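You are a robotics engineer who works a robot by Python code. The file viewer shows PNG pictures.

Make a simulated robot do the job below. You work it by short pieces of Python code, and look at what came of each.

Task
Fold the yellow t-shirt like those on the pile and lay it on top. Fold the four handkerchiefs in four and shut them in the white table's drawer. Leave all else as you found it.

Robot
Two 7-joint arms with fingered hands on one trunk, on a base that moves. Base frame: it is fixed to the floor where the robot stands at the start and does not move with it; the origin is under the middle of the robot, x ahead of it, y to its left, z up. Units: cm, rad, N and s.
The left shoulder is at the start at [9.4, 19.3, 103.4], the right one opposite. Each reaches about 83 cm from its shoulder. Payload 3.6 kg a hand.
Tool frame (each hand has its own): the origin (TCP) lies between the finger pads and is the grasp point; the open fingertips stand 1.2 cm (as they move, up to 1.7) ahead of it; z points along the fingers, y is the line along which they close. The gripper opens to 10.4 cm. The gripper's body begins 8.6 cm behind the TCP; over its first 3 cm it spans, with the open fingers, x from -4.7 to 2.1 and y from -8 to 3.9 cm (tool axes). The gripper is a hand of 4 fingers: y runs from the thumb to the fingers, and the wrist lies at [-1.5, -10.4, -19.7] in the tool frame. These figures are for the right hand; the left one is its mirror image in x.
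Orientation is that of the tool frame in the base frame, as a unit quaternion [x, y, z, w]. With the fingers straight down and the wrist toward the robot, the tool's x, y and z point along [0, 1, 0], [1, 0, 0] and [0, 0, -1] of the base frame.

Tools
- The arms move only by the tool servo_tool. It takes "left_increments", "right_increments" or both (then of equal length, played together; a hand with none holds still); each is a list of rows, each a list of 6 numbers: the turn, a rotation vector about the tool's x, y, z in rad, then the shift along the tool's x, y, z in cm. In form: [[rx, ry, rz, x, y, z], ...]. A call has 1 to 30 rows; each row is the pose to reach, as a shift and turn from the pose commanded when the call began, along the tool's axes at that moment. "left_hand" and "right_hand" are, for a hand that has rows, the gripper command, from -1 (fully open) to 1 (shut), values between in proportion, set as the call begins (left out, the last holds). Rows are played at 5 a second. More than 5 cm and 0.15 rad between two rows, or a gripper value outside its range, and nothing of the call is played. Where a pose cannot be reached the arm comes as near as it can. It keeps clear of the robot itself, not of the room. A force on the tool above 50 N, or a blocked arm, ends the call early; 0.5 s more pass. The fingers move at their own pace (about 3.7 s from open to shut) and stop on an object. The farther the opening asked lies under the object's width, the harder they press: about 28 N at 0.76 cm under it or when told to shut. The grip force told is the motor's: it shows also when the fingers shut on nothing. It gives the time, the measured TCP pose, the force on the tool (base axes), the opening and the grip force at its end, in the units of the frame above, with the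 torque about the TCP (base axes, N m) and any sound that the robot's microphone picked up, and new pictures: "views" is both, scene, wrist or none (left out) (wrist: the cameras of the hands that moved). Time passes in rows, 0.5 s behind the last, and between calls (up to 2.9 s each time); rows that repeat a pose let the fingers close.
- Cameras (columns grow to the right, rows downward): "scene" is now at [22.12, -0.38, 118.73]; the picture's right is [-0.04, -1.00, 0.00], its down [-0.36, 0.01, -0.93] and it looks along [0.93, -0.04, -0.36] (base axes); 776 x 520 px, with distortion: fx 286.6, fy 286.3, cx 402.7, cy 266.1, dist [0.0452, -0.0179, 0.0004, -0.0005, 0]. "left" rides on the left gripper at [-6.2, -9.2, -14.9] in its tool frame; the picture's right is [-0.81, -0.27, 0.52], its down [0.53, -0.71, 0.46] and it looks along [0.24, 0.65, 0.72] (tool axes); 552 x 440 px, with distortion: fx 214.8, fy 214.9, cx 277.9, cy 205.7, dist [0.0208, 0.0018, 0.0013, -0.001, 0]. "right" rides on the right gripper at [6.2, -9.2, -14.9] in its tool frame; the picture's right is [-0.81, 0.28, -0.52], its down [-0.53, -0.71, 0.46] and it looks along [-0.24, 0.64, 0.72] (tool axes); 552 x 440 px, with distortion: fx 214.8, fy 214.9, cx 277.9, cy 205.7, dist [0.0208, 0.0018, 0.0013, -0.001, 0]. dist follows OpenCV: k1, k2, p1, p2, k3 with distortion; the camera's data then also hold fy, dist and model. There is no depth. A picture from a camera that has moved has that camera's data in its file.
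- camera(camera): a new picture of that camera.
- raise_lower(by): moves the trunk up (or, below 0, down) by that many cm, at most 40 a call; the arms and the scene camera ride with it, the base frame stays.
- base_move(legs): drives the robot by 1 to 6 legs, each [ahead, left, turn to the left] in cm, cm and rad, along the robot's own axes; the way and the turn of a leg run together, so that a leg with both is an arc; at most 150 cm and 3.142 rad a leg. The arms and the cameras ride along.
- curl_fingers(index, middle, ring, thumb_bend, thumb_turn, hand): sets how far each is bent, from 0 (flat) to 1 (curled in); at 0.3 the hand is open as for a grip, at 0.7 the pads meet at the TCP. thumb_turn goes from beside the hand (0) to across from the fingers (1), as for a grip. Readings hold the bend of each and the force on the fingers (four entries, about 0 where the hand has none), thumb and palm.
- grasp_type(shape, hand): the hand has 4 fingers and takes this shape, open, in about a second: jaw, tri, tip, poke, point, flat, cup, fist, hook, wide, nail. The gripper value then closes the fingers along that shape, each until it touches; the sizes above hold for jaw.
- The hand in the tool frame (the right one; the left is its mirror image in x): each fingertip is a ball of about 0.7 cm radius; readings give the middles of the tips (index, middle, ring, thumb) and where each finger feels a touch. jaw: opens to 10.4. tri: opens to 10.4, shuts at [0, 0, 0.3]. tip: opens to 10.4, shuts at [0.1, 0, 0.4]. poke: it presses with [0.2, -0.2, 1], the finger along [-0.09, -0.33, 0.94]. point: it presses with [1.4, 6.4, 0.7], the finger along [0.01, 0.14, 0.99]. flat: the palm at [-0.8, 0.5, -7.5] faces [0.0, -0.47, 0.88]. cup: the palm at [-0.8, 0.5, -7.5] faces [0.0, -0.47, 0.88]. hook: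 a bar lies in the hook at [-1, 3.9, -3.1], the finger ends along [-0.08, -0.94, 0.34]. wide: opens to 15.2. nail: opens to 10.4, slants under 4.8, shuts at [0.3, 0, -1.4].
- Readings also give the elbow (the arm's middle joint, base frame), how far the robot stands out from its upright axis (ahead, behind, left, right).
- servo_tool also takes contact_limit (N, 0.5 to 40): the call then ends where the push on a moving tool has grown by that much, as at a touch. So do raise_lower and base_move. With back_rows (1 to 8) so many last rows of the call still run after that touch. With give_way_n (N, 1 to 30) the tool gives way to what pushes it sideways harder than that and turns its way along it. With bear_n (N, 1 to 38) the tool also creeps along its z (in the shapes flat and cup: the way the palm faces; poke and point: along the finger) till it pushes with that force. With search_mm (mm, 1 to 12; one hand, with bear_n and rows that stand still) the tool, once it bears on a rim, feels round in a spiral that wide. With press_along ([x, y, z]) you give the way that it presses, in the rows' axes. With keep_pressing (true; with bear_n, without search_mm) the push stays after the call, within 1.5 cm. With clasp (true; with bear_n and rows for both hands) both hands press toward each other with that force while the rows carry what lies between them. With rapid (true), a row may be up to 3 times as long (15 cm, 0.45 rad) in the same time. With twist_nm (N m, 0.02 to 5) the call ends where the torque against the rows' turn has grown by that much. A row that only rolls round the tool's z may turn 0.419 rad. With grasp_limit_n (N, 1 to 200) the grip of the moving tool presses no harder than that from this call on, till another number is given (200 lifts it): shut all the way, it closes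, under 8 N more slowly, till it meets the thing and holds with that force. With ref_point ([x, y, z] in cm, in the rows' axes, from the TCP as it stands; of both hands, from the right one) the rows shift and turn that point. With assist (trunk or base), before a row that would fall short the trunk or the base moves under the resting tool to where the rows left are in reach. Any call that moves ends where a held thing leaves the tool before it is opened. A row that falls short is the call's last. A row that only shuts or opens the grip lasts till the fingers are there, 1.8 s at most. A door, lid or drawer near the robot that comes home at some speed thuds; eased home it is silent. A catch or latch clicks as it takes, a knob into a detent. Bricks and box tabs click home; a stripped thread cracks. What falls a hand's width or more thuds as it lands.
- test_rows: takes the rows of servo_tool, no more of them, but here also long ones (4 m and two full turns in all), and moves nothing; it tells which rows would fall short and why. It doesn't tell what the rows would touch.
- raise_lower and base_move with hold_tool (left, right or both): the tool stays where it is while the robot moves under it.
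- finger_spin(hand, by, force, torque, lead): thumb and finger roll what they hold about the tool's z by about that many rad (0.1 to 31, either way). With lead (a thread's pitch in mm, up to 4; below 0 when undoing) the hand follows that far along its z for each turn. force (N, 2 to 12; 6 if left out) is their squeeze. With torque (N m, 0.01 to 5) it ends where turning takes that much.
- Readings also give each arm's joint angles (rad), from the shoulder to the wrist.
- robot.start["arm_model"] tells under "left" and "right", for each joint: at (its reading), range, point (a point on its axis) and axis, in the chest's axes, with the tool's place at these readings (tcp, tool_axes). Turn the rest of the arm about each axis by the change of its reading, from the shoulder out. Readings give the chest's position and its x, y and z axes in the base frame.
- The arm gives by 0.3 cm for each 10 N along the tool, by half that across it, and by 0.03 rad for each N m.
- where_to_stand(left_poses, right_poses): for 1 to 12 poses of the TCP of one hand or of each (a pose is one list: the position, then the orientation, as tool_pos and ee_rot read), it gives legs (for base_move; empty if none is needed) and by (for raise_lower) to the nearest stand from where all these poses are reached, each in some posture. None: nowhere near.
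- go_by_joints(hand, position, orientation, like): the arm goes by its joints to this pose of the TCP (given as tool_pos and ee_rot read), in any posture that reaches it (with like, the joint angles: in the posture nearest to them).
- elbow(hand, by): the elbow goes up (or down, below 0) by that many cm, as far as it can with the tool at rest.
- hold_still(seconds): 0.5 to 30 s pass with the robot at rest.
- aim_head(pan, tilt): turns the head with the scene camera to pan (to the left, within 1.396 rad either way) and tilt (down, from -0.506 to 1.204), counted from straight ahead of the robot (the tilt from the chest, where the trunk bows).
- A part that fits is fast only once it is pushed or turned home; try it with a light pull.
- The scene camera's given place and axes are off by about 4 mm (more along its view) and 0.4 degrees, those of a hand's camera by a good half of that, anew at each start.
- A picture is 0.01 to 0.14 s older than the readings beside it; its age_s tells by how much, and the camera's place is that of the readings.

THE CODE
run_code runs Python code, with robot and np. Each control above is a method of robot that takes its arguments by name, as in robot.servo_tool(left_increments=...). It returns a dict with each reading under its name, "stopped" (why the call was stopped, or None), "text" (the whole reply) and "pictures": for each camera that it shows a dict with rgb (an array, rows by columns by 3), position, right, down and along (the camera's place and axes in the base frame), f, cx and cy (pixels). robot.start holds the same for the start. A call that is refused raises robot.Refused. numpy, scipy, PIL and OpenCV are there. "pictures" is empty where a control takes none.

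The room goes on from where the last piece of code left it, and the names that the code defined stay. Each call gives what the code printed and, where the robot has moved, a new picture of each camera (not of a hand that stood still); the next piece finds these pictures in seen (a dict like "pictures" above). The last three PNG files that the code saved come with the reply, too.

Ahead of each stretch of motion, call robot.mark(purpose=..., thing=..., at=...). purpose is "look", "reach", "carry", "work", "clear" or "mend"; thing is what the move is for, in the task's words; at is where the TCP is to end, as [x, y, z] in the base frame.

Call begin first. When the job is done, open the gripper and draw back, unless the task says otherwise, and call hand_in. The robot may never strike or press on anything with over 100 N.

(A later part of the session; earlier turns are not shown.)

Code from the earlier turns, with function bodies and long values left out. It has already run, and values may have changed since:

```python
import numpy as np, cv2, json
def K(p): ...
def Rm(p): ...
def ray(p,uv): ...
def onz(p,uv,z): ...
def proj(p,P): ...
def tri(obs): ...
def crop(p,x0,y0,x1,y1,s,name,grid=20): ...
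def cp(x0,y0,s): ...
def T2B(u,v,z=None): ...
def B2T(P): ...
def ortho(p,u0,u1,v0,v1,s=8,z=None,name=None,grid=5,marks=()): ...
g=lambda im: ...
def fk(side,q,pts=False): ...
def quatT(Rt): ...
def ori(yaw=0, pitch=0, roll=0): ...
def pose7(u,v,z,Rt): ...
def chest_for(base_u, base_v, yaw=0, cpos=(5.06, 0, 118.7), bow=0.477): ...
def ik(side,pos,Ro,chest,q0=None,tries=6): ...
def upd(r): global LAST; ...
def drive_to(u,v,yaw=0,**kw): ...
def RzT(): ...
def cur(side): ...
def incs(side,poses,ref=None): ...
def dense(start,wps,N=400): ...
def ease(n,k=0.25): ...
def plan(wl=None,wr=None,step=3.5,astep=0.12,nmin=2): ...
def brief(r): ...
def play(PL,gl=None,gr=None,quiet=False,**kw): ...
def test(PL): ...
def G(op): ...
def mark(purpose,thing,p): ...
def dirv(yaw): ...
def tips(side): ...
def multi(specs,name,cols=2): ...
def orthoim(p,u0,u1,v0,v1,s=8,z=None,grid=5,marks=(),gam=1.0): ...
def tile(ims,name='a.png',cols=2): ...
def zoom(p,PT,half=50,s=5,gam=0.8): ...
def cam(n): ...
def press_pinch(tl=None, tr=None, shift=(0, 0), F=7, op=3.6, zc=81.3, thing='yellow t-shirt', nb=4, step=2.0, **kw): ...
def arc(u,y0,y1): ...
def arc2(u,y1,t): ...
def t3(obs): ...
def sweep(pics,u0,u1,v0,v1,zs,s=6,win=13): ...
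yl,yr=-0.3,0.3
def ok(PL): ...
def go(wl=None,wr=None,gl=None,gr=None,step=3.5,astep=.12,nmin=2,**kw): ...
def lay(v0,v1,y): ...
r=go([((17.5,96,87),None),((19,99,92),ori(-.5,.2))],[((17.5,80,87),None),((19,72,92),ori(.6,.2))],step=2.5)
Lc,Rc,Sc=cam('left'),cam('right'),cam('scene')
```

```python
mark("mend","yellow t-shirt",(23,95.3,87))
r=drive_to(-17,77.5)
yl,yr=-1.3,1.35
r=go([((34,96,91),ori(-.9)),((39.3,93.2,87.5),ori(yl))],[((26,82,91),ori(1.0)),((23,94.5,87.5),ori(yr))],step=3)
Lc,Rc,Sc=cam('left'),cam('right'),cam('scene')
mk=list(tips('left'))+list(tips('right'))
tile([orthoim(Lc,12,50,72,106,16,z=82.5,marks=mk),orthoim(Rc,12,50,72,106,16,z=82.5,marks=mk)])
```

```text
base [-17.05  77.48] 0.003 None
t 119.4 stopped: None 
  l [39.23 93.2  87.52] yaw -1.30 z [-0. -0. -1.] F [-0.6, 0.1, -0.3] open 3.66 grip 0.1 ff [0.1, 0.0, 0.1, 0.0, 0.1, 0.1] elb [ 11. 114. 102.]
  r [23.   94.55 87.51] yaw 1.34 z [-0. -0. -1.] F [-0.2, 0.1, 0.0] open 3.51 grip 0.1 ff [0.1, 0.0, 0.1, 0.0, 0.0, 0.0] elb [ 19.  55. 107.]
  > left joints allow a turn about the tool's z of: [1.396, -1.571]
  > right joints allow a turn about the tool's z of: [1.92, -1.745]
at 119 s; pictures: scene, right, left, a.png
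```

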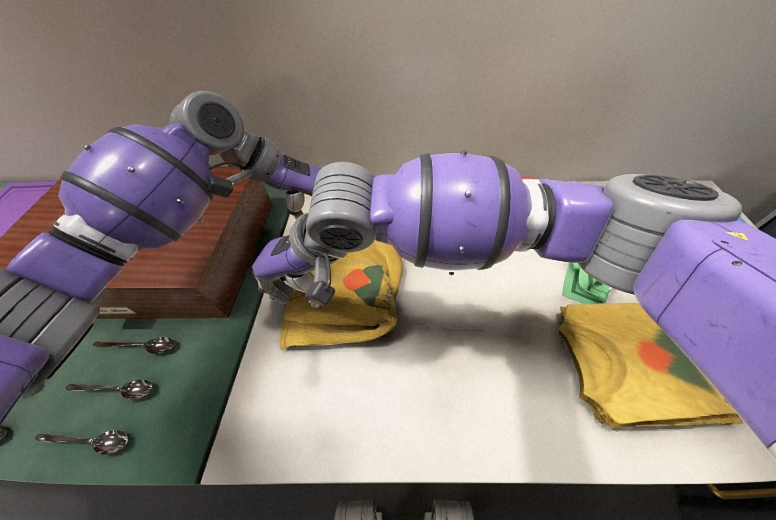

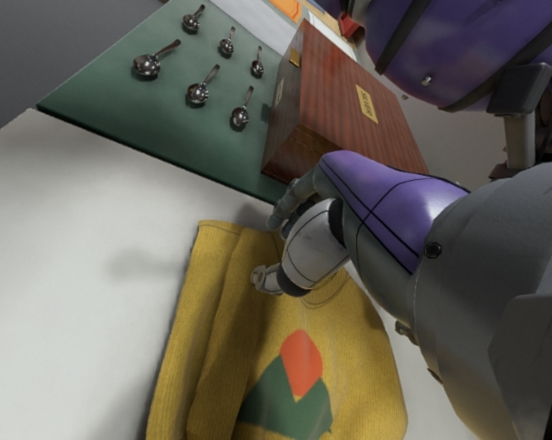

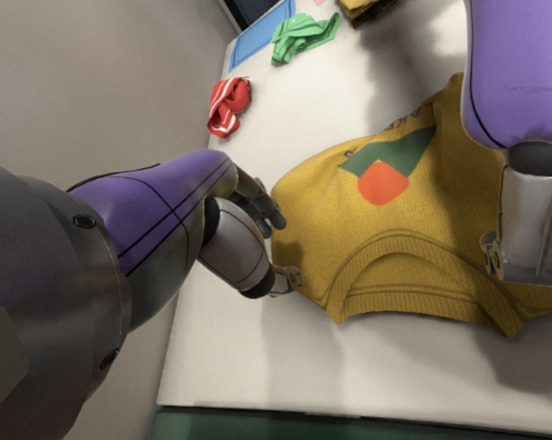

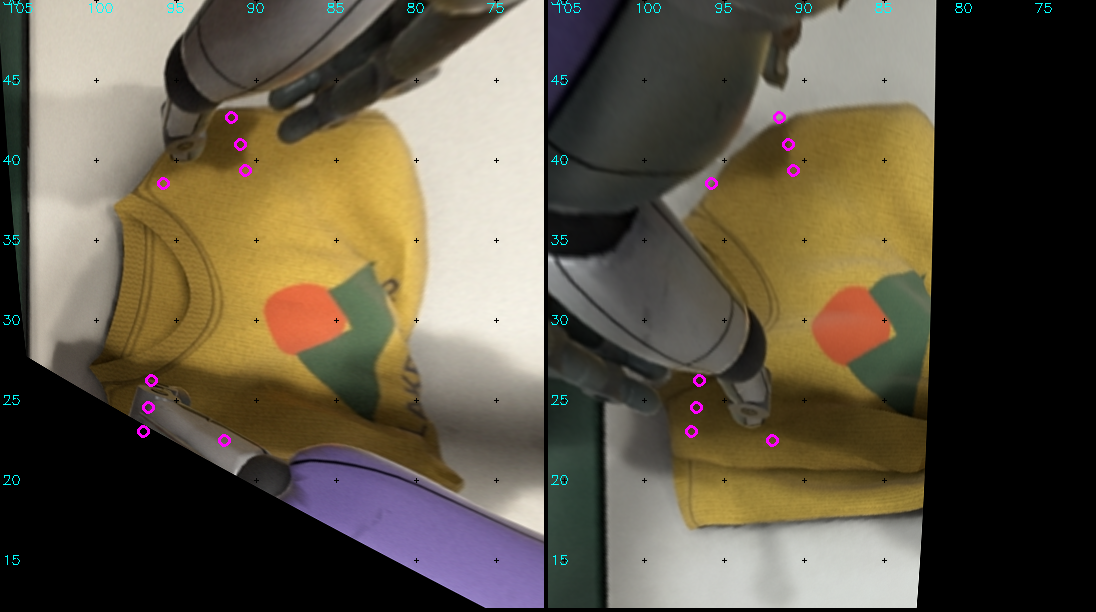

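```python
_mark=mark
def mark(purpose,thing,p): _mark("mend" if MEND else purpose,thing,p)
MEND=True
r=press_pinch((39.2,93.2,yl),(23.2,94.7,yr),shift=(1.6,-1.6),F=5,op=3.6,zc=82.0,nb=5,step=1.5)
mark("work","yellow t-shirt",(23,90,88))
r=go([((39.6,91.2,85),None),((39.6,88.5,88),None)],[((22.9,92.7,85),None),((22.9,90,88),None)],step=1.5)
Lc,Rc,Sc=cam('left'),cam('right'),cam('scene')
tile([zoom(Lc,(30,93,83),150,2),zoom(Rc,(25,93,83),150,2),zoom(Sc,(28,88,84),90,3.3)],cols=3)
```

```text
t 122.5 stopped: None 
  l [39.21 93.16 81.52] yaw -1.29 z [ 0.01 -0.   -1.  ] F [0.1, 0.1, 2.0] open 3.66 grip 0.0 ff [0.0, 0.1, 0.0, 0.0, 0.0, 0.0] elb [ 10. 113. 100.]
  r [23.16 94.71 82.11] yaw 1.35 z [-0.    0.01 -1.  ] F [-0.1, 0.1, 3.5] open 3.66 grip 0.1 ff [0.1, 0.0, 0.0, 0.0, 0.0, 0.0] elb [ 18.  56. 104.]
  > left joints allow a turn about the tool's z of: [1.047, -1.571]
  > right joints allow a turn about the tool's z of: [1.745, -1.571]
t 124.8 stopped: None 
  l [39.71 91.58 81.45] yaw -1.29 z [ 0.01 -0.   -1.  ] F [-0.7, 0.0, 5.9] open 0.0 grip 28.0 ff [0.1, 0.1, 0.1, 0.0, 0.1, 0.0] elb [ 11. 112. 100.]
  r [22.97 93.14 82.16] yaw 1.35 z [ 0.    0.01 -1.  ] F [2.7, 0.9, 5.0] open 0.0 grip 28.0 ff [0.0, 0.1, 0.0, 0.1, 0.0, 0.1] elb [ 18.  54. 104.]
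  > left joints allow a turn about the tool's z of: [0.873, -1.396]
  > right joints allow a turn about the tool's z of: [1.745, -1.745]
t 126.9 stopped: None 
  l [39.59 88.54 87.76] yaw -1.29 z [ 0.01 -0.   -1.  ] F [-0.6, -0.1, -0.3] open 0.0 grip 28.3 ff [0.0, 0.0, 0.0, 0.1, 0.1, 0.0] elb [ 13. 112. 102.]
  r [22.81 89.97 87.79] yaw 1.35 z [-0.    0.01 -1.  ] F [0.4, 0.4, 0.1] open 0.0 grip 28.0 ff [0.1, 0.0, 0.1, 0.0, 0.0, 0.1] elb [ 18.  51. 107.]
  > left joints allow a turn about the tool's z of: [1.222, -1.571]
  > right joints allow a turn about the tool's z of: [2.094, -1.745]
at 127 s; pictures: scene, right, left, a.png
```

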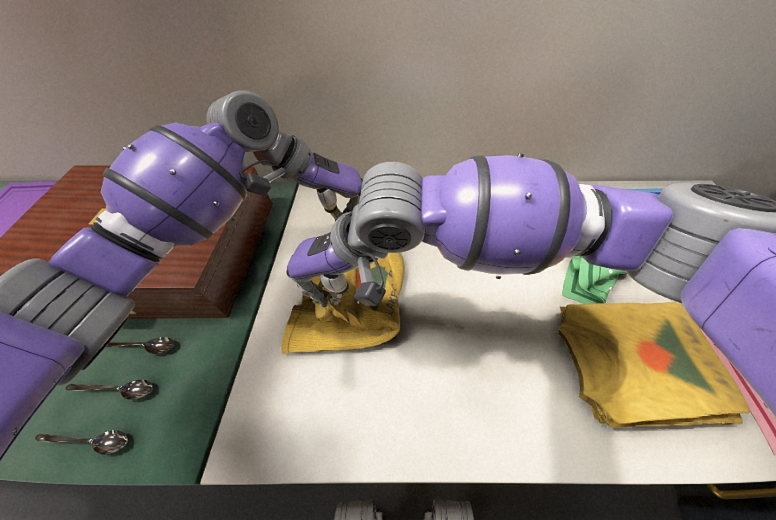

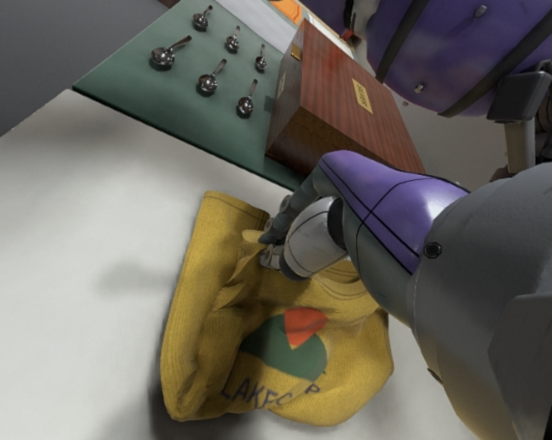

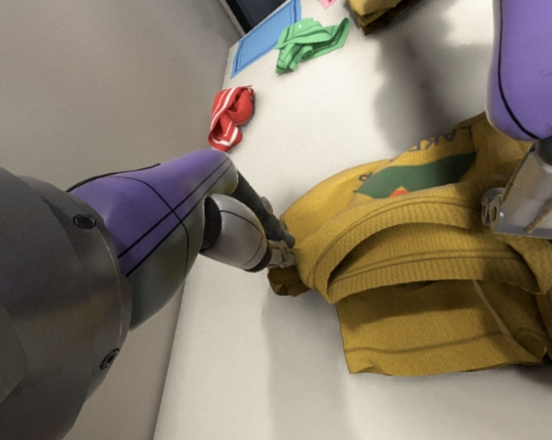

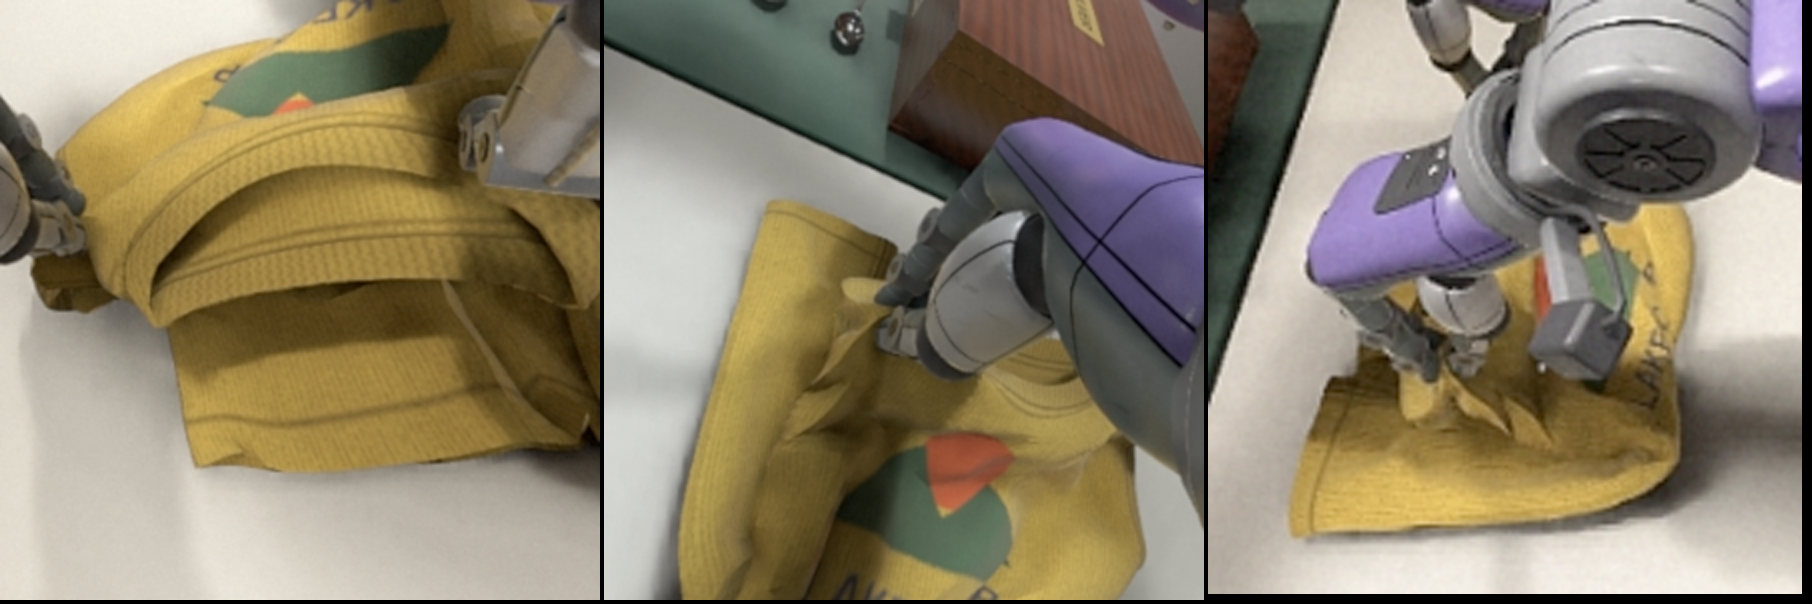

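```python
mark("work","yellow t-shirt",(21,62.5,83.5))
r=go([((39,84,92),None),((38.3,77,94),ori(-1.25,0,.1)),((37.8,69,90.5),ori(-1.2,0,.2)),((37.7,64,86),None),((37.7,61.3,83.6),ori(-1.2,0,.3))],
     [((22.3,85.5,92),None),((21.6,78.5,94),ori(1.35,0,.1)),((21.1,70.5,90.5),ori(1.35,0,.2)),((21,65.5,86),None),((21,62.5,83.6),ori(1.35,0,.35))],step=2.0)
Lc,Rc,Sc=cam('left'),cam('right'),cam('scene')
tile([orthoim(Sc,10,55,52,106,13,z=81),orthoim(Rc,10,55,52,106,13,z=81),orthoim(Lc,10,55,52,106,13,z=81)])
```

```text
t 131.7 stopped: None 
  l [37.6  61.34 83.52] yaw -1.19 z [-0.    0.3  -0.95] F [-0.4, 0.3, 0.1] open 0.0 grip 28.3 ff [0.1, 0.1, 0.1, 0.0, 0.1, 0.0] elb [ 18.  89. 108.]
  r [21.04 62.53 83.75] yaw 1.34 z [ 0.    0.34 -0.94] F [-0.3, 0.5, 0.6] open 0.0 grip 28.4 ff [0.0, 0.0, 0.0, 0.0, 0.0, 0.1] elb [ -1.  30. 110.]
  > left joints allow a turn about the tool's z of: [0.349, -1.222]
  > right joints allow a turn about the tool's z of: [0.349, -1.745]
at 132 s; pictures: scene, right, left, a.png
```

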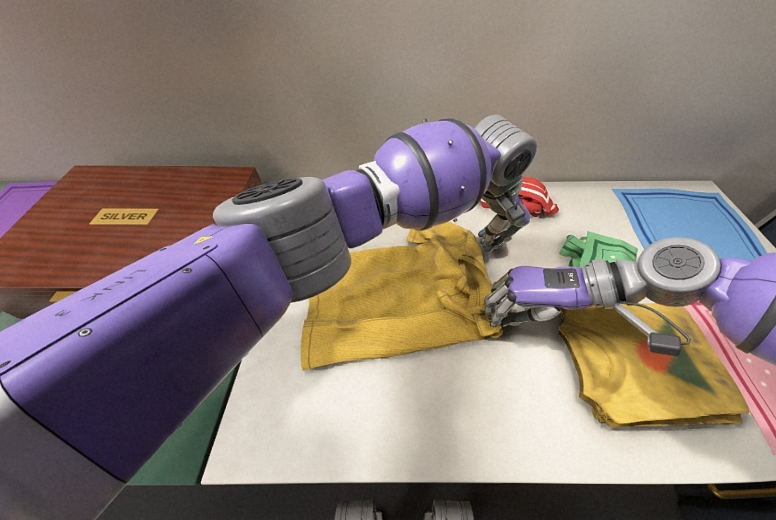

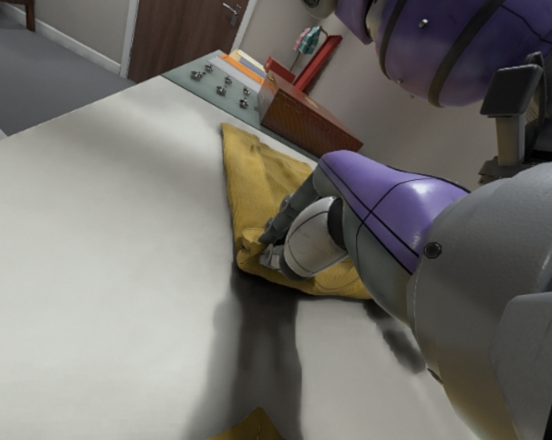

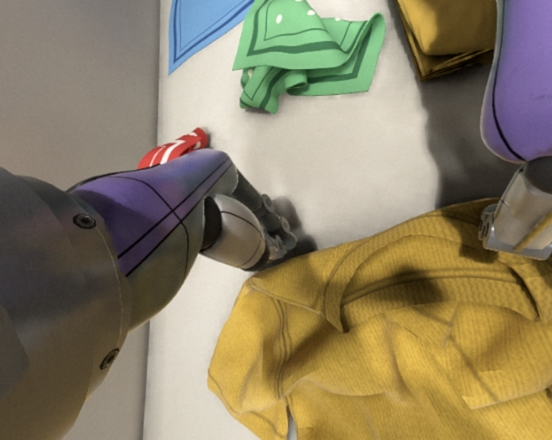

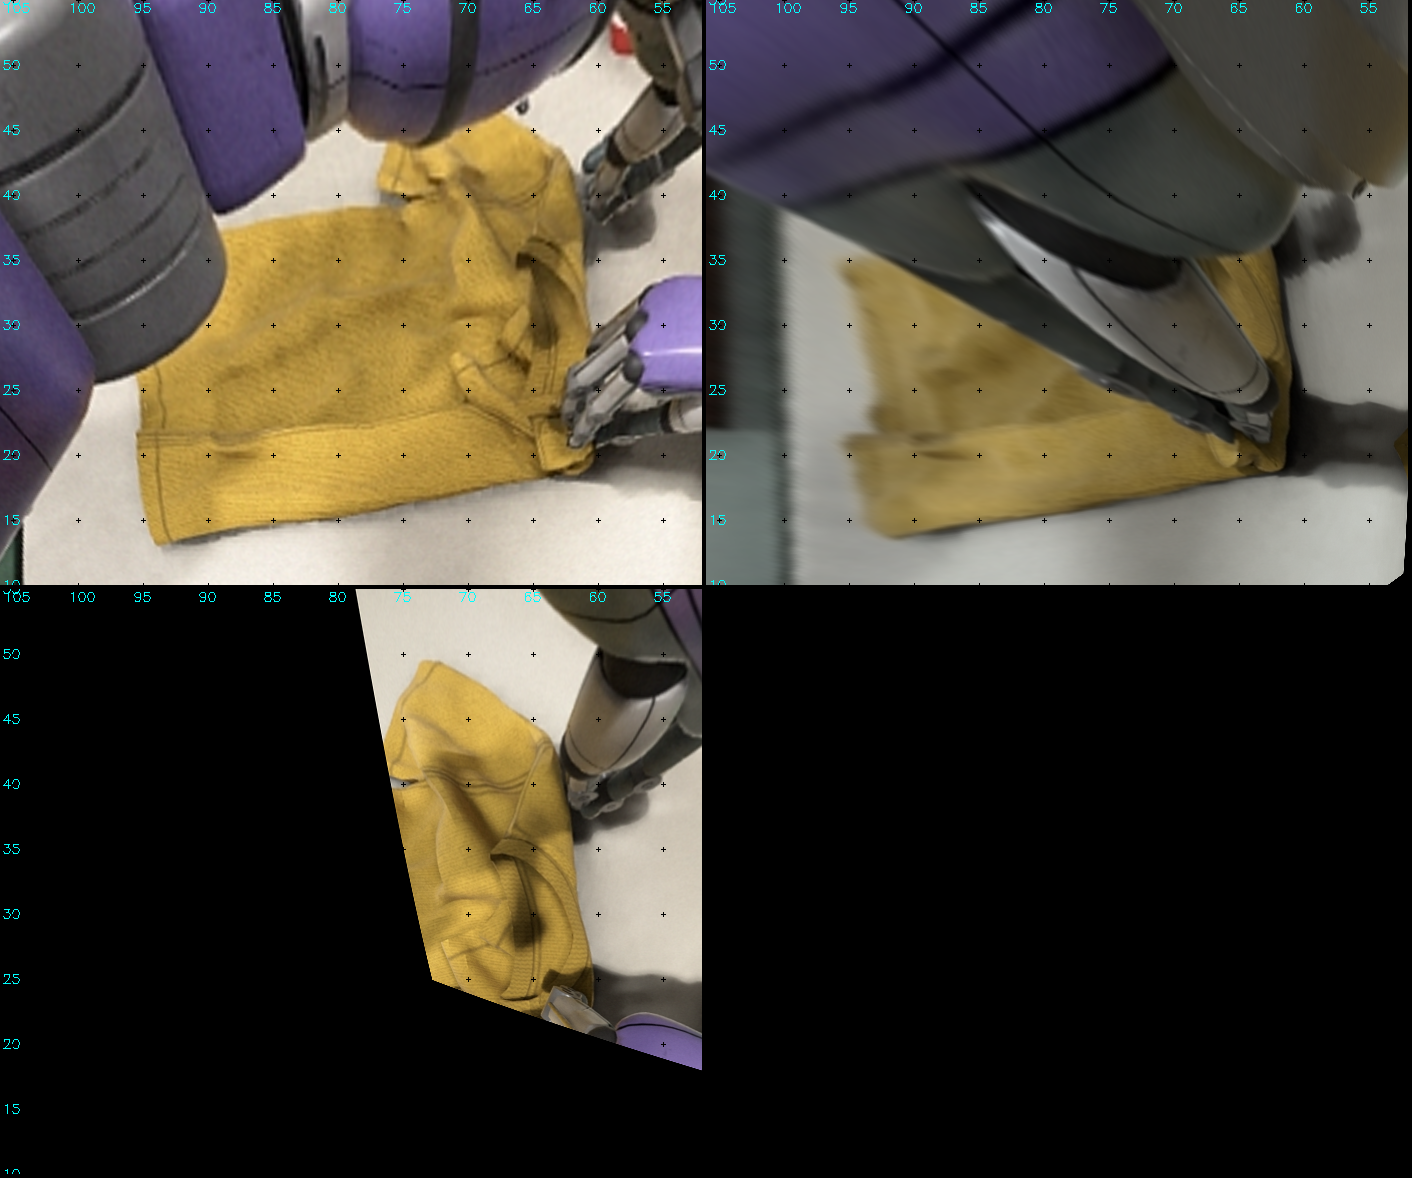

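```python
r=go([((37.7,61.5,86.5),ori(-1.2,0,.2))],[((21,60,85.2),ori(1.35,0,.2))],G(3.6),G(3.6),step=.6,nmin=7,quiet=True)
r=go([((38,65,90),ori(-1.1)),((42,88,93),ori(-.6))],[((21.5,59.5,88),ori(1.3)),((27,59,91),ori(1.35))],step=3.5)
Lc,Rc,Sc=cam('left'),cam('right'),cam('scene')
tile([orthoim(Sc,10,55,52,106,13,z=81),orthoim(Rc,10,55,52,106,13,z=81),orthoim(Lc,10,55,52,106,13,z=81),zoom(Sc,(30,68,81),70,4)])
```

```text
t 137.9 stopped: None 
  l [41.93 87.96 92.95] yaw -0.60 z [ 0.01 -0.01 -1.  ] F [0.0, -0.2, -0.1] open 3.63 grip 0.0 ff [0.1, 0.0, 0.0, 0.0, 0.1, 0.0] elb [ 14. 116. 112.]
  r [27.02 59.04 90.95] yaw 1.35 z [-0.01 -0.   -1.  ] F [-0.3, 0.0, 0.1] open 3.78 grip 0.1 ff [0.0, 0.0, 0.0, 0.0, 0.0, 0.0] elb [  4.  31. 112.]
  > left joints allow a turn about the tool's z of: [1.571, -2.793]
  > right joints allow a turn about the tool's z of: [2.967, -2.793]
at 138 s; pictures: scene, right, left, a.png
```

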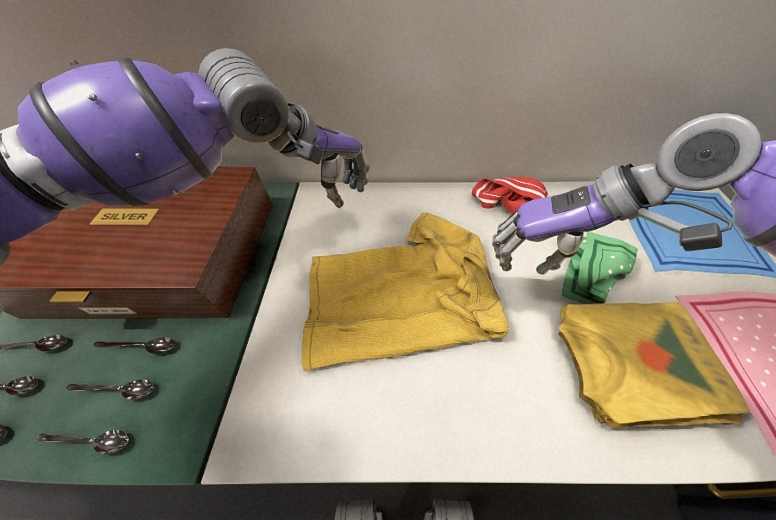

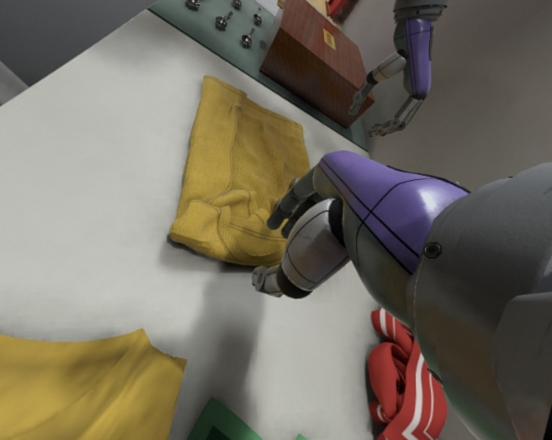

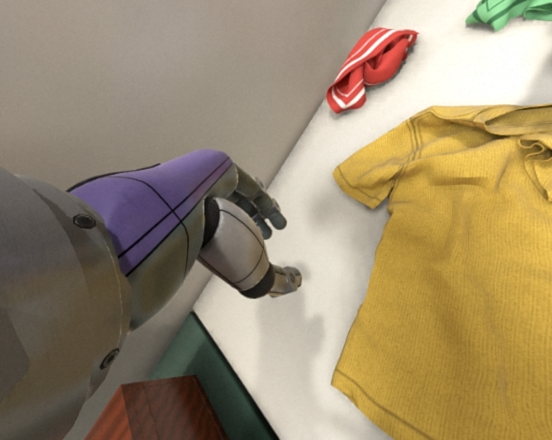

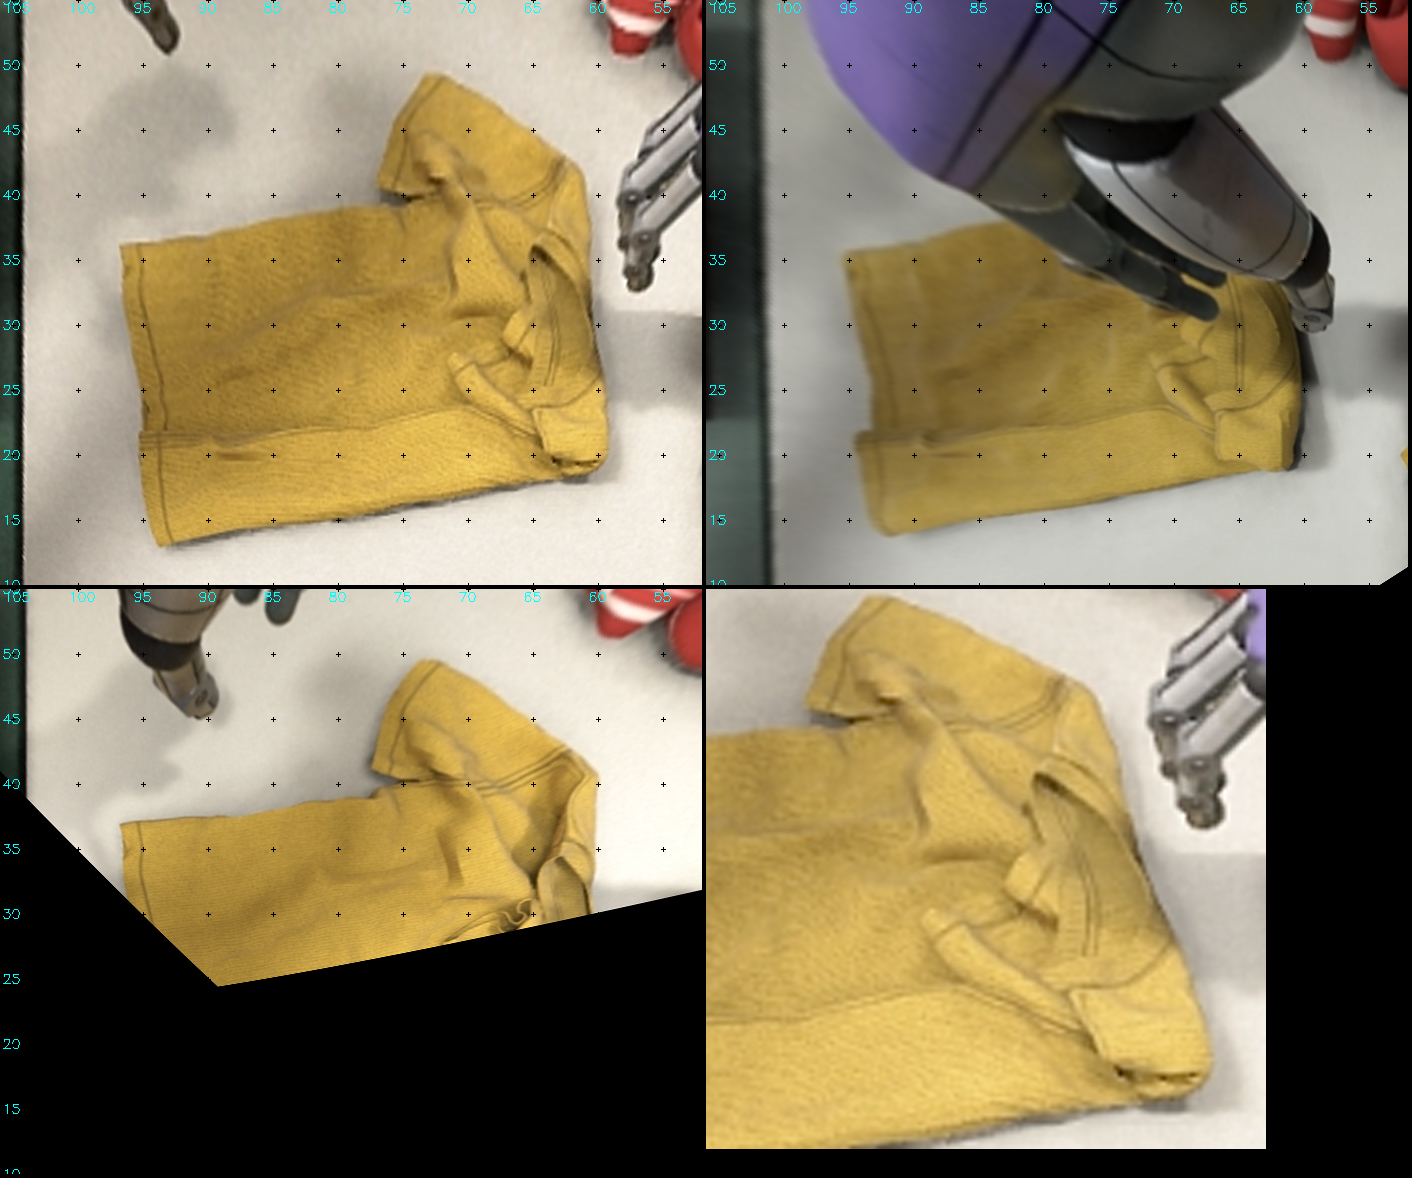

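```python
def hmap(pics,u0,u1,v0,v1,zs=np.arange(79.8,86,.2),d=1.5,win=17,s=8):
    Hh,Q=sweep(pics,u0-2,u1+2,v0-2,v1+2,zs,s,win)
    vs=np.arange(v1,v0-.1,-d);print('   v ',' '.join('%5.1f'%v for v in vs))
    for u in np.arange(u1,u0-.1,-d):
        print('%5.1f'%u,' '.join(('%5.1f'%Hh[int((u1+2-u)*s),int((v1+2-v)*s)] if Q[int((u1+2-u)*s),int((v1+2-v)*s)]>.45 else '    .') for v in vs))
hmap([Sc,Rc],18,36,58,73)
crop(Rc,150,150,320,290,6,'a.png');crop(Sc,400,205,530,350,7,'b.png',grid=10);crop(Lc,400,90,552,220,6,'c.png')
```

```text
v   73.0  71.5  70.0  68.5  67.0  65.5  64.0  62.5  61.0  59.5  58.0
 36.0  84.6  85.0     .     .  80.8     .     .     .     .  82.4  83.0
 34.5  85.2     .     .  85.2  85.8     .  80.2     .     .  82.8     .
 33.0  82.4     .     .  79.8  82.8  86.0  80.0     .     .  83.8  84.8
 31.5  84.8     .  79.8  79.8  81.0  86.0  82.2  81.6     .  85.2  85.2
 30.0  80.6  81.0  81.2  81.0     .     .  79.8  82.8     .  80.2     .
 28.5  82.4  81.0     .     .  83.8  82.6  83.0  82.8  80.8  80.6  80.8
 27.0  80.8  81.8  81.8  84.0  83.8  80.0  83.2  82.8  81.0  80.8  81.0
 25.5  80.6  81.4  82.0  81.8     .     .  82.6  82.6  82.0  81.4  81.4
 24.0  80.4  81.4  81.6  82.2  82.4     .  80.0  86.0  83.6  82.2  80.2
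 22.5  81.4  82.2  82.0  85.2     .     .  82.6  84.4  83.2  82.4  80.4
 21.0  84.6     .  81.6  81.4     .  83.6     .     .  83.6  82.8  80.4
 19.5     .     .     .     .  81.8  83.6  82.2     .     .     .  80.6
 18.0  80.0     .     .     .     .  79.8  79.8  79.8  79.8  79.8  80.0
at 138 s; pictures: a.png, b.png, c.png
```

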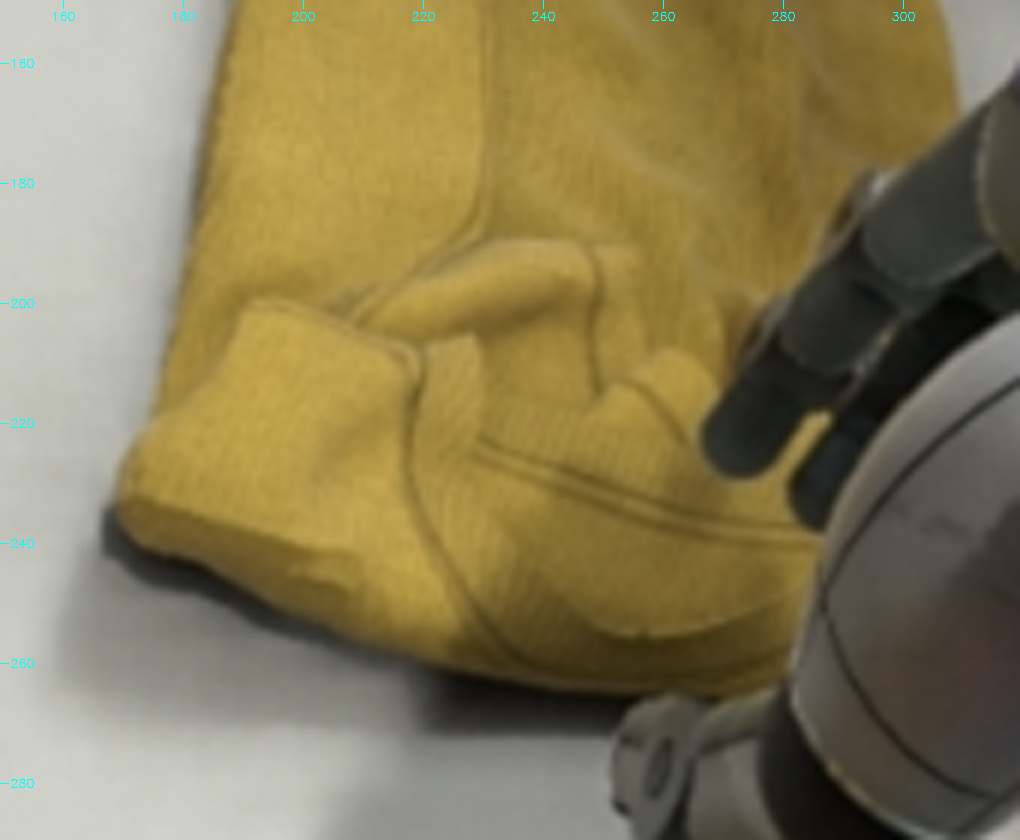

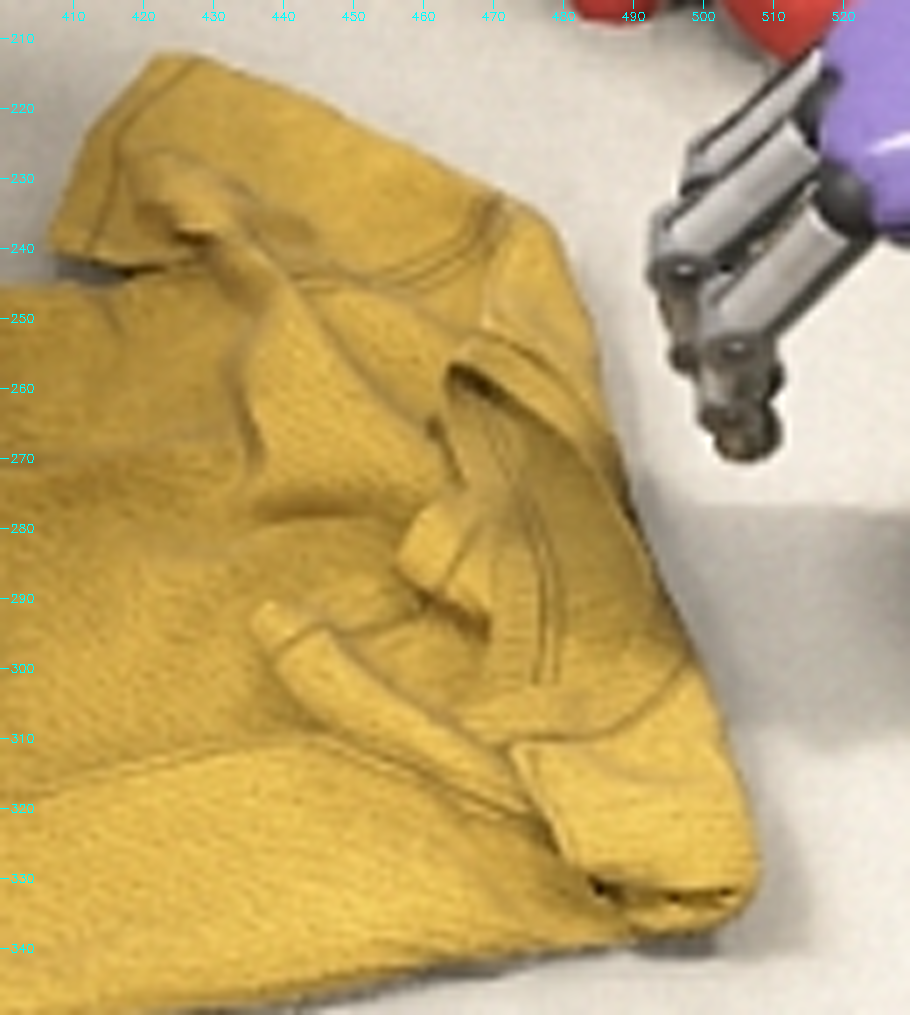

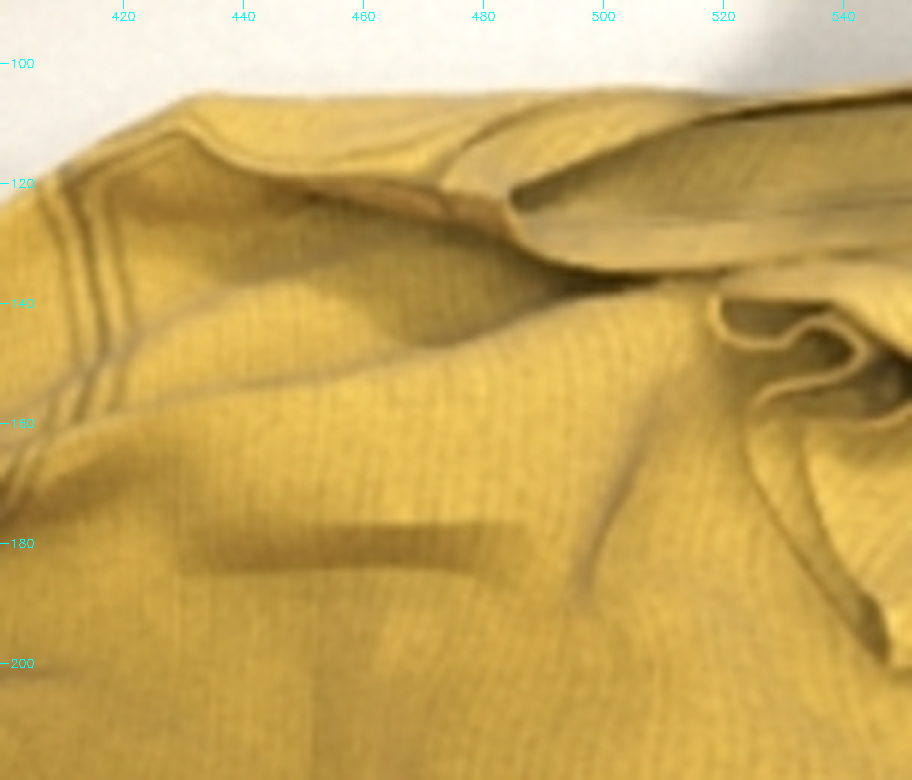

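```python
mark("work","yellow t-shirt",(23.5,56,82.6))
o_=ori(1.4,0,-.15)
r=go(None,[((23,66,88),o_),((22,69.3,85),None),((22,68,83.0),None),((22.5,64,82.9),None),((23.2,60,82.6),None),((23.7,56.5,82.4),None),((24.2,55.5,84.5),None),((28,58,89),ori(1.0)),((38,64,91),ori(.5))],gr=G(1.0),step=2.0)
Lc,Rc,Sc=cam('left'),cam('right'),cam('scene')
tile([orthoim(Sc,10,55,48,106,13,z=81),orthoim(Rc,10,55,48,106,13,z=81),orthoim(Lc,10,55,48,106,13,z=81),zoom(Sc,(30,66,81),70,4)])
```

```text
t 146.5 stopped: None 
  l [41.92 87.96 92.96] yaw -0.60 z [ 0.01 -0.01 -1.  ] F [-0.1, 0.2, -0.1] open 3.63 grip 0.1 ff [0.1, 0.0, 0.0, 0.0, 0.0, 0.0] elb [ 14. 116. 112.]
  r [38.05 64.02 91.  ] yaw 0.50 z [ 0.  0. -1.] F [0.3, 0.3, 0.3] open 0.93 grip 0.0 ff [0.0, 0.1, 0.0, 0.2, 0.0, 0.0] elb [ 10.  36. 111.]
  > right joints allow a turn about the tool's z of: [2.793, -2.967]
at 146 s; pictures: scene, right, a.png
```

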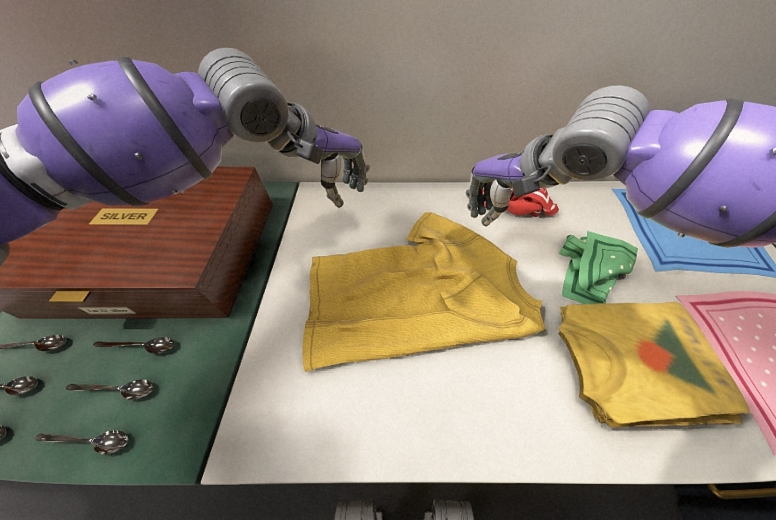

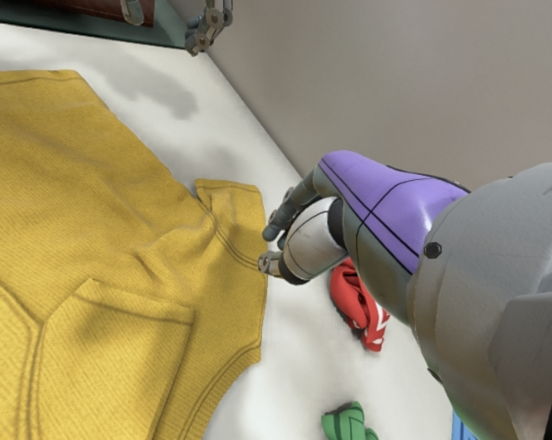

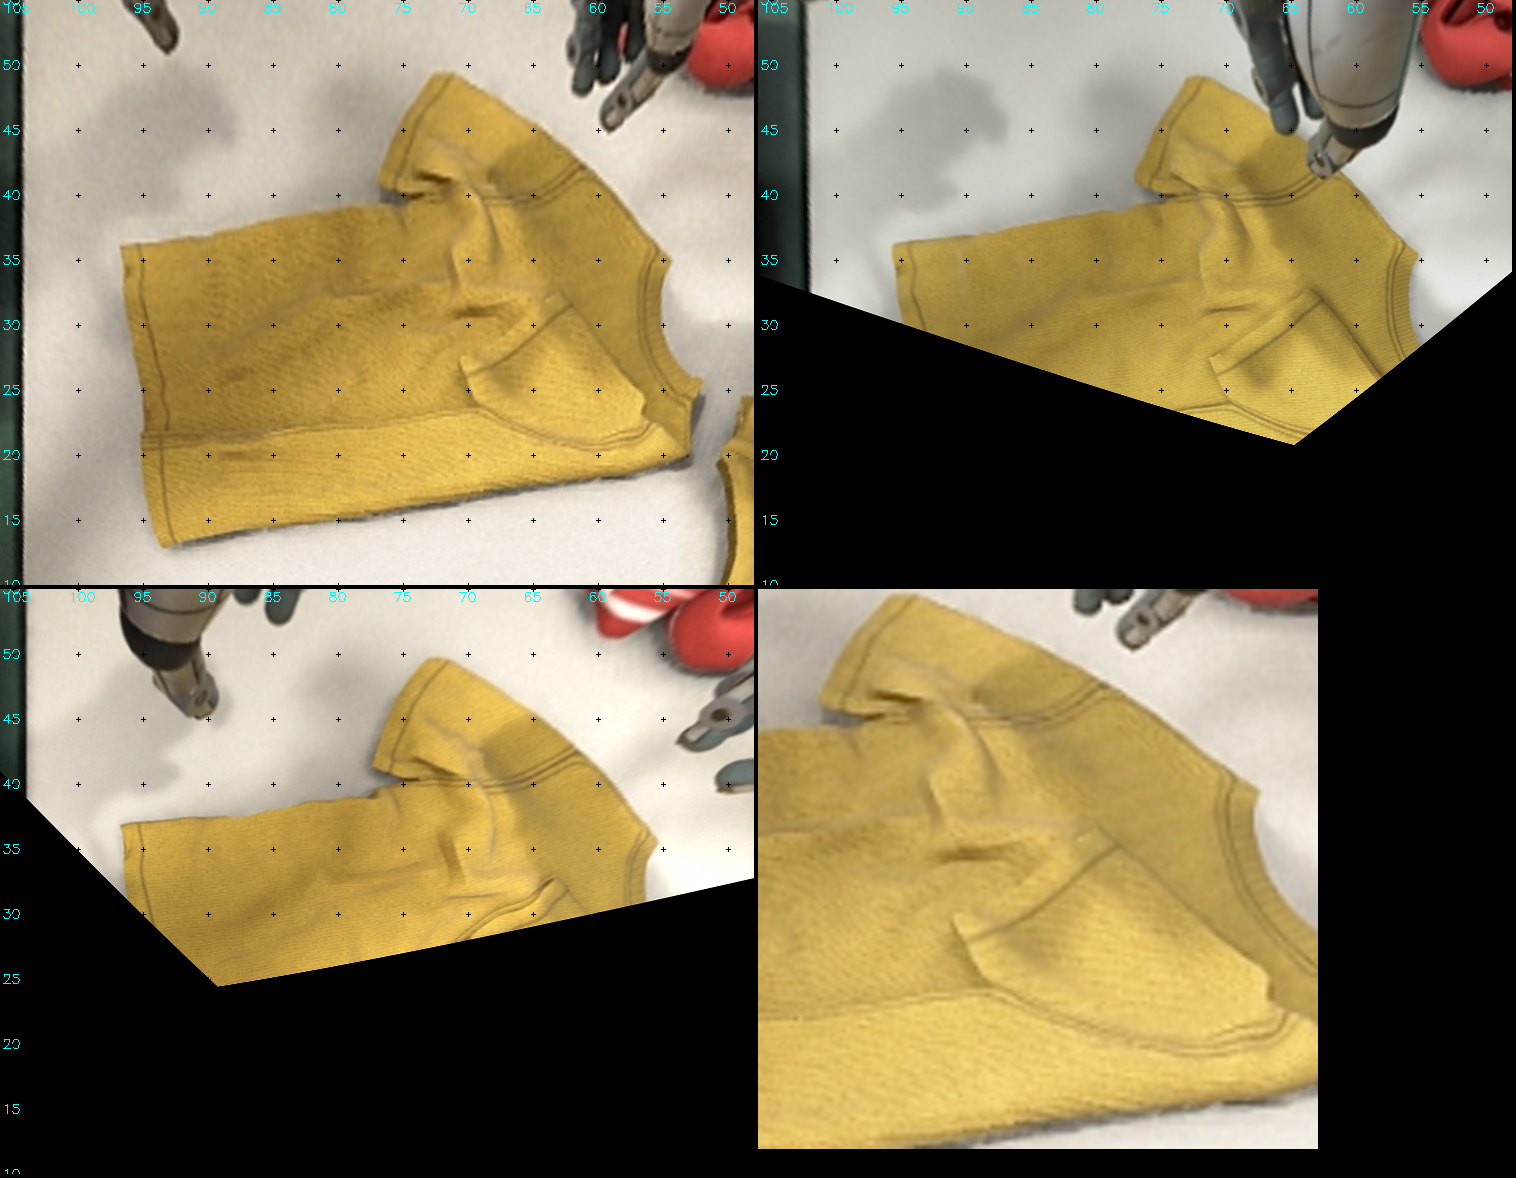

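```python
yl,yr=0.08,0.24
mark("reach","yellow t-shirt",(46.1,71.2,84))
r=go([((37,93,88),ori(-.1)),((35.55,94.05,84.5),ori(yl))],[((44,69,88.5),ori(.3)),((46.1,71.2,84.5),ori(yr))],G(3.0),G(3.6),step=2.2,nmin=6)
Lc,Rc=cam('left'),cam('right')
tile([orthoim(Lc,25,45,82,102,22,z=80.3,marks=tips('left')),orthoim(Rc,35,55,60,82,22,z=80.3,marks=tips('right'))])
```

```text
t 148.5 stopped: None 
  l [35.45 94.03 84.54] yaw 0.08 z [-0. -0. -1.] F [-0.2, 0.0, -0.1] open 3.03 grip 0.0 ff [0.0, 0.1, 0.0, 0.1, 0.1, 0.1] elb [ 10. 119. 107.]
  r [45.99 71.17 84.54] yaw 0.24 z [-0. -0. -1.] F [-0.2, 0.1, 0.3] open 3.48 grip 0.0 ff [0.0, 0.2, 0.0, 0.1, 0.0, 0.1] elb [ 17.  46. 107.]
  > left joints allow a turn about the tool's z of: [3.665, -2.094]
  > right joints allow a turn about the tool's z of: [1.571, -1.396]
at 149 s; pictures: scene, right, left, a.png
```

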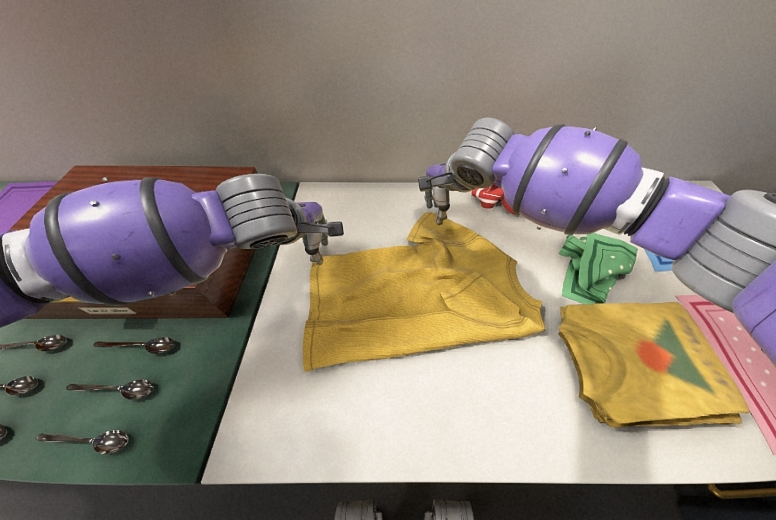

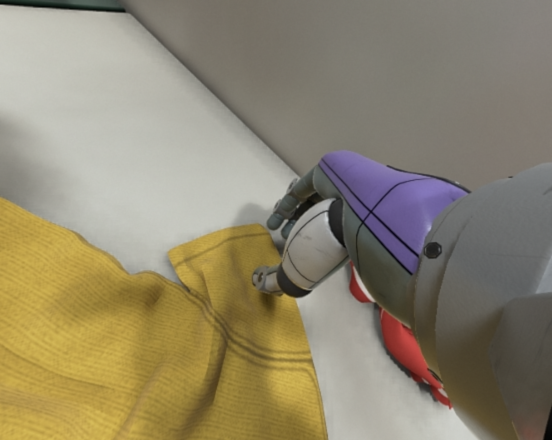

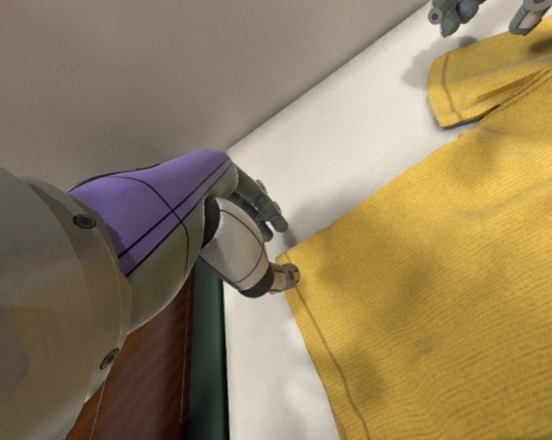

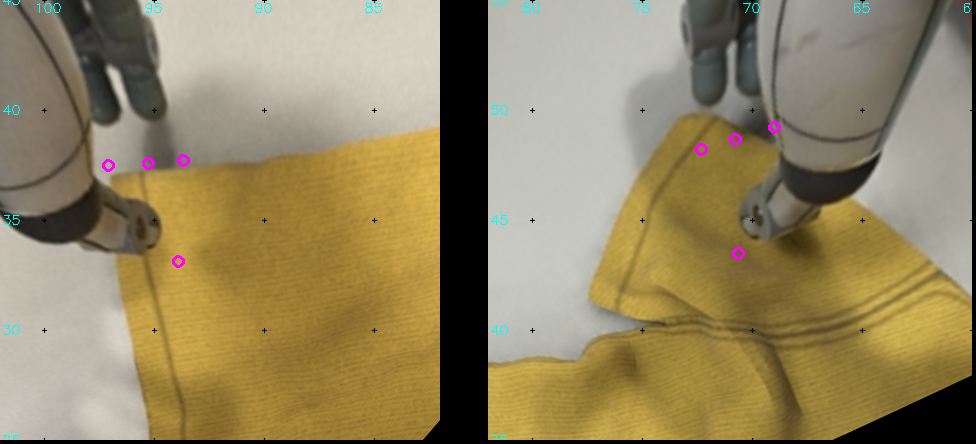

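```python
r=press_pinch((36.3,94.2,yl),(46.9,71.8,yr),shift=(-1.5,-1.7),F=7,op=3.5,zc=81.35)
print(r['left_fingertips'])
mark("work","yellow t-shirt",(26.3,65.7,84))
r=go([((34.6,94.05,83),None),((33.6,93.9,84.3),ori(yl,.1)),((32.2,93.7,84.9),ori(yl,.25)),((30.3,93.4,84.5),ori(yl,.35)),((29.0,93.2,83.5),ori(yl,.45))],
     [((44.3,71,84),None),((41,69.7,87.5),ori(.2,.1)),((36,68.2,89.3),ori(.15,.2)),((30.5,66.7,87.5),ori(.1,.35)),((26.8,65.8,84.2),ori(.05,.5))],step=1.7)
Lc,Rc,Sc=cam('left'),cam('right'),cam('scene')
tile([orthoim(Sc,10,50,48,106,13,z=81),zoom(Lc,cur('left')[0],100,3),zoom(Rc,cur('right')[0],100,3)])
```

```text
t 150.3 stopped: None 
  l [36.28 94.16 81.24] yaw 0.08 z [-0. -0. -1.] F [-0.7, -0.3, 8.6] open 3.06 grip 0.1 ff [0.1, 0.0, 0.0, 0.0, 0.0, 0.1] elb [ 10. 118. 106.]
  r [46.97 71.85 81.25] yaw 0.23 z [ 0.  0. -1.] F [0.1, -0.4, 6.8] open 3.54 grip 0.1 ff [0.0, 0.0, 0.0, 0.0, 0.0, 0.0] elb [ 17.  48. 106.]
  > left joints allow a turn about the tool's z of: [3.491, -2.269]
  > right joints allow a turn about the tool's z of: [1.396, -1.222]
t 152.6 stopped: None 
  l [34.93 94.12 81.24] yaw 0.08 z [ 0.    0.01 -1.  ] F [0.5, 0.8, 6.6] open 0.0 grip 27.9 ff [0.0, 0.1, 0.0, 0.0, 0.0, 0.0] elb [  9. 119. 106.]
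  r [45.34 71.59 81.34] yaw 0.23 z [ 0.  0. -1.] F [-0.3, 1.3, 5.4] open 0.0 grip 27.8 ff [0.1, 0.0, 0.0, 0.0, 0.0, 0.0] elb [ 16.  47. 105.]
  > left joints allow a turn about the tool's z of: [3.665, -2.094]
  > right joints allow a turn about the tool's z of: [1.571, -1.396]
[[-0.77, 0.46, 0.39], [1.36, 0.11, 0.29], [2.74, -0.02, 0.05], [0.0, -0.86, 0.31]]
t 157.0 stopped: None 
  l [28.88 93.24 83.14] yaw 0.09 z [ 0.43 -0.   -0.9 ] F [0.1, 0.1, 0.1] open 0.0 grip 28.3 ff [0.0, 0.1, 0.0, 0.0, 0.1, 0.0] elb [  3. 121. 103.]
  r [26.75 65.61 83.88] yaw 0.06 z [ 0.47 -0.   -0.88] F [0.1, 0.1, 0.0] open 0.0 grip 27.9 ff [0.0, 0.0, 0.0, 0.0, 0.0, 0.0] elb [  3.  35. 101.]
  > left joints allow a turn about the tool's z of: [1.571, -1.92]
  > right joints allow a turn about the tool's z of: [1.92, -1.745]
at 157 s; pictures: scene, right, left, a.png
```

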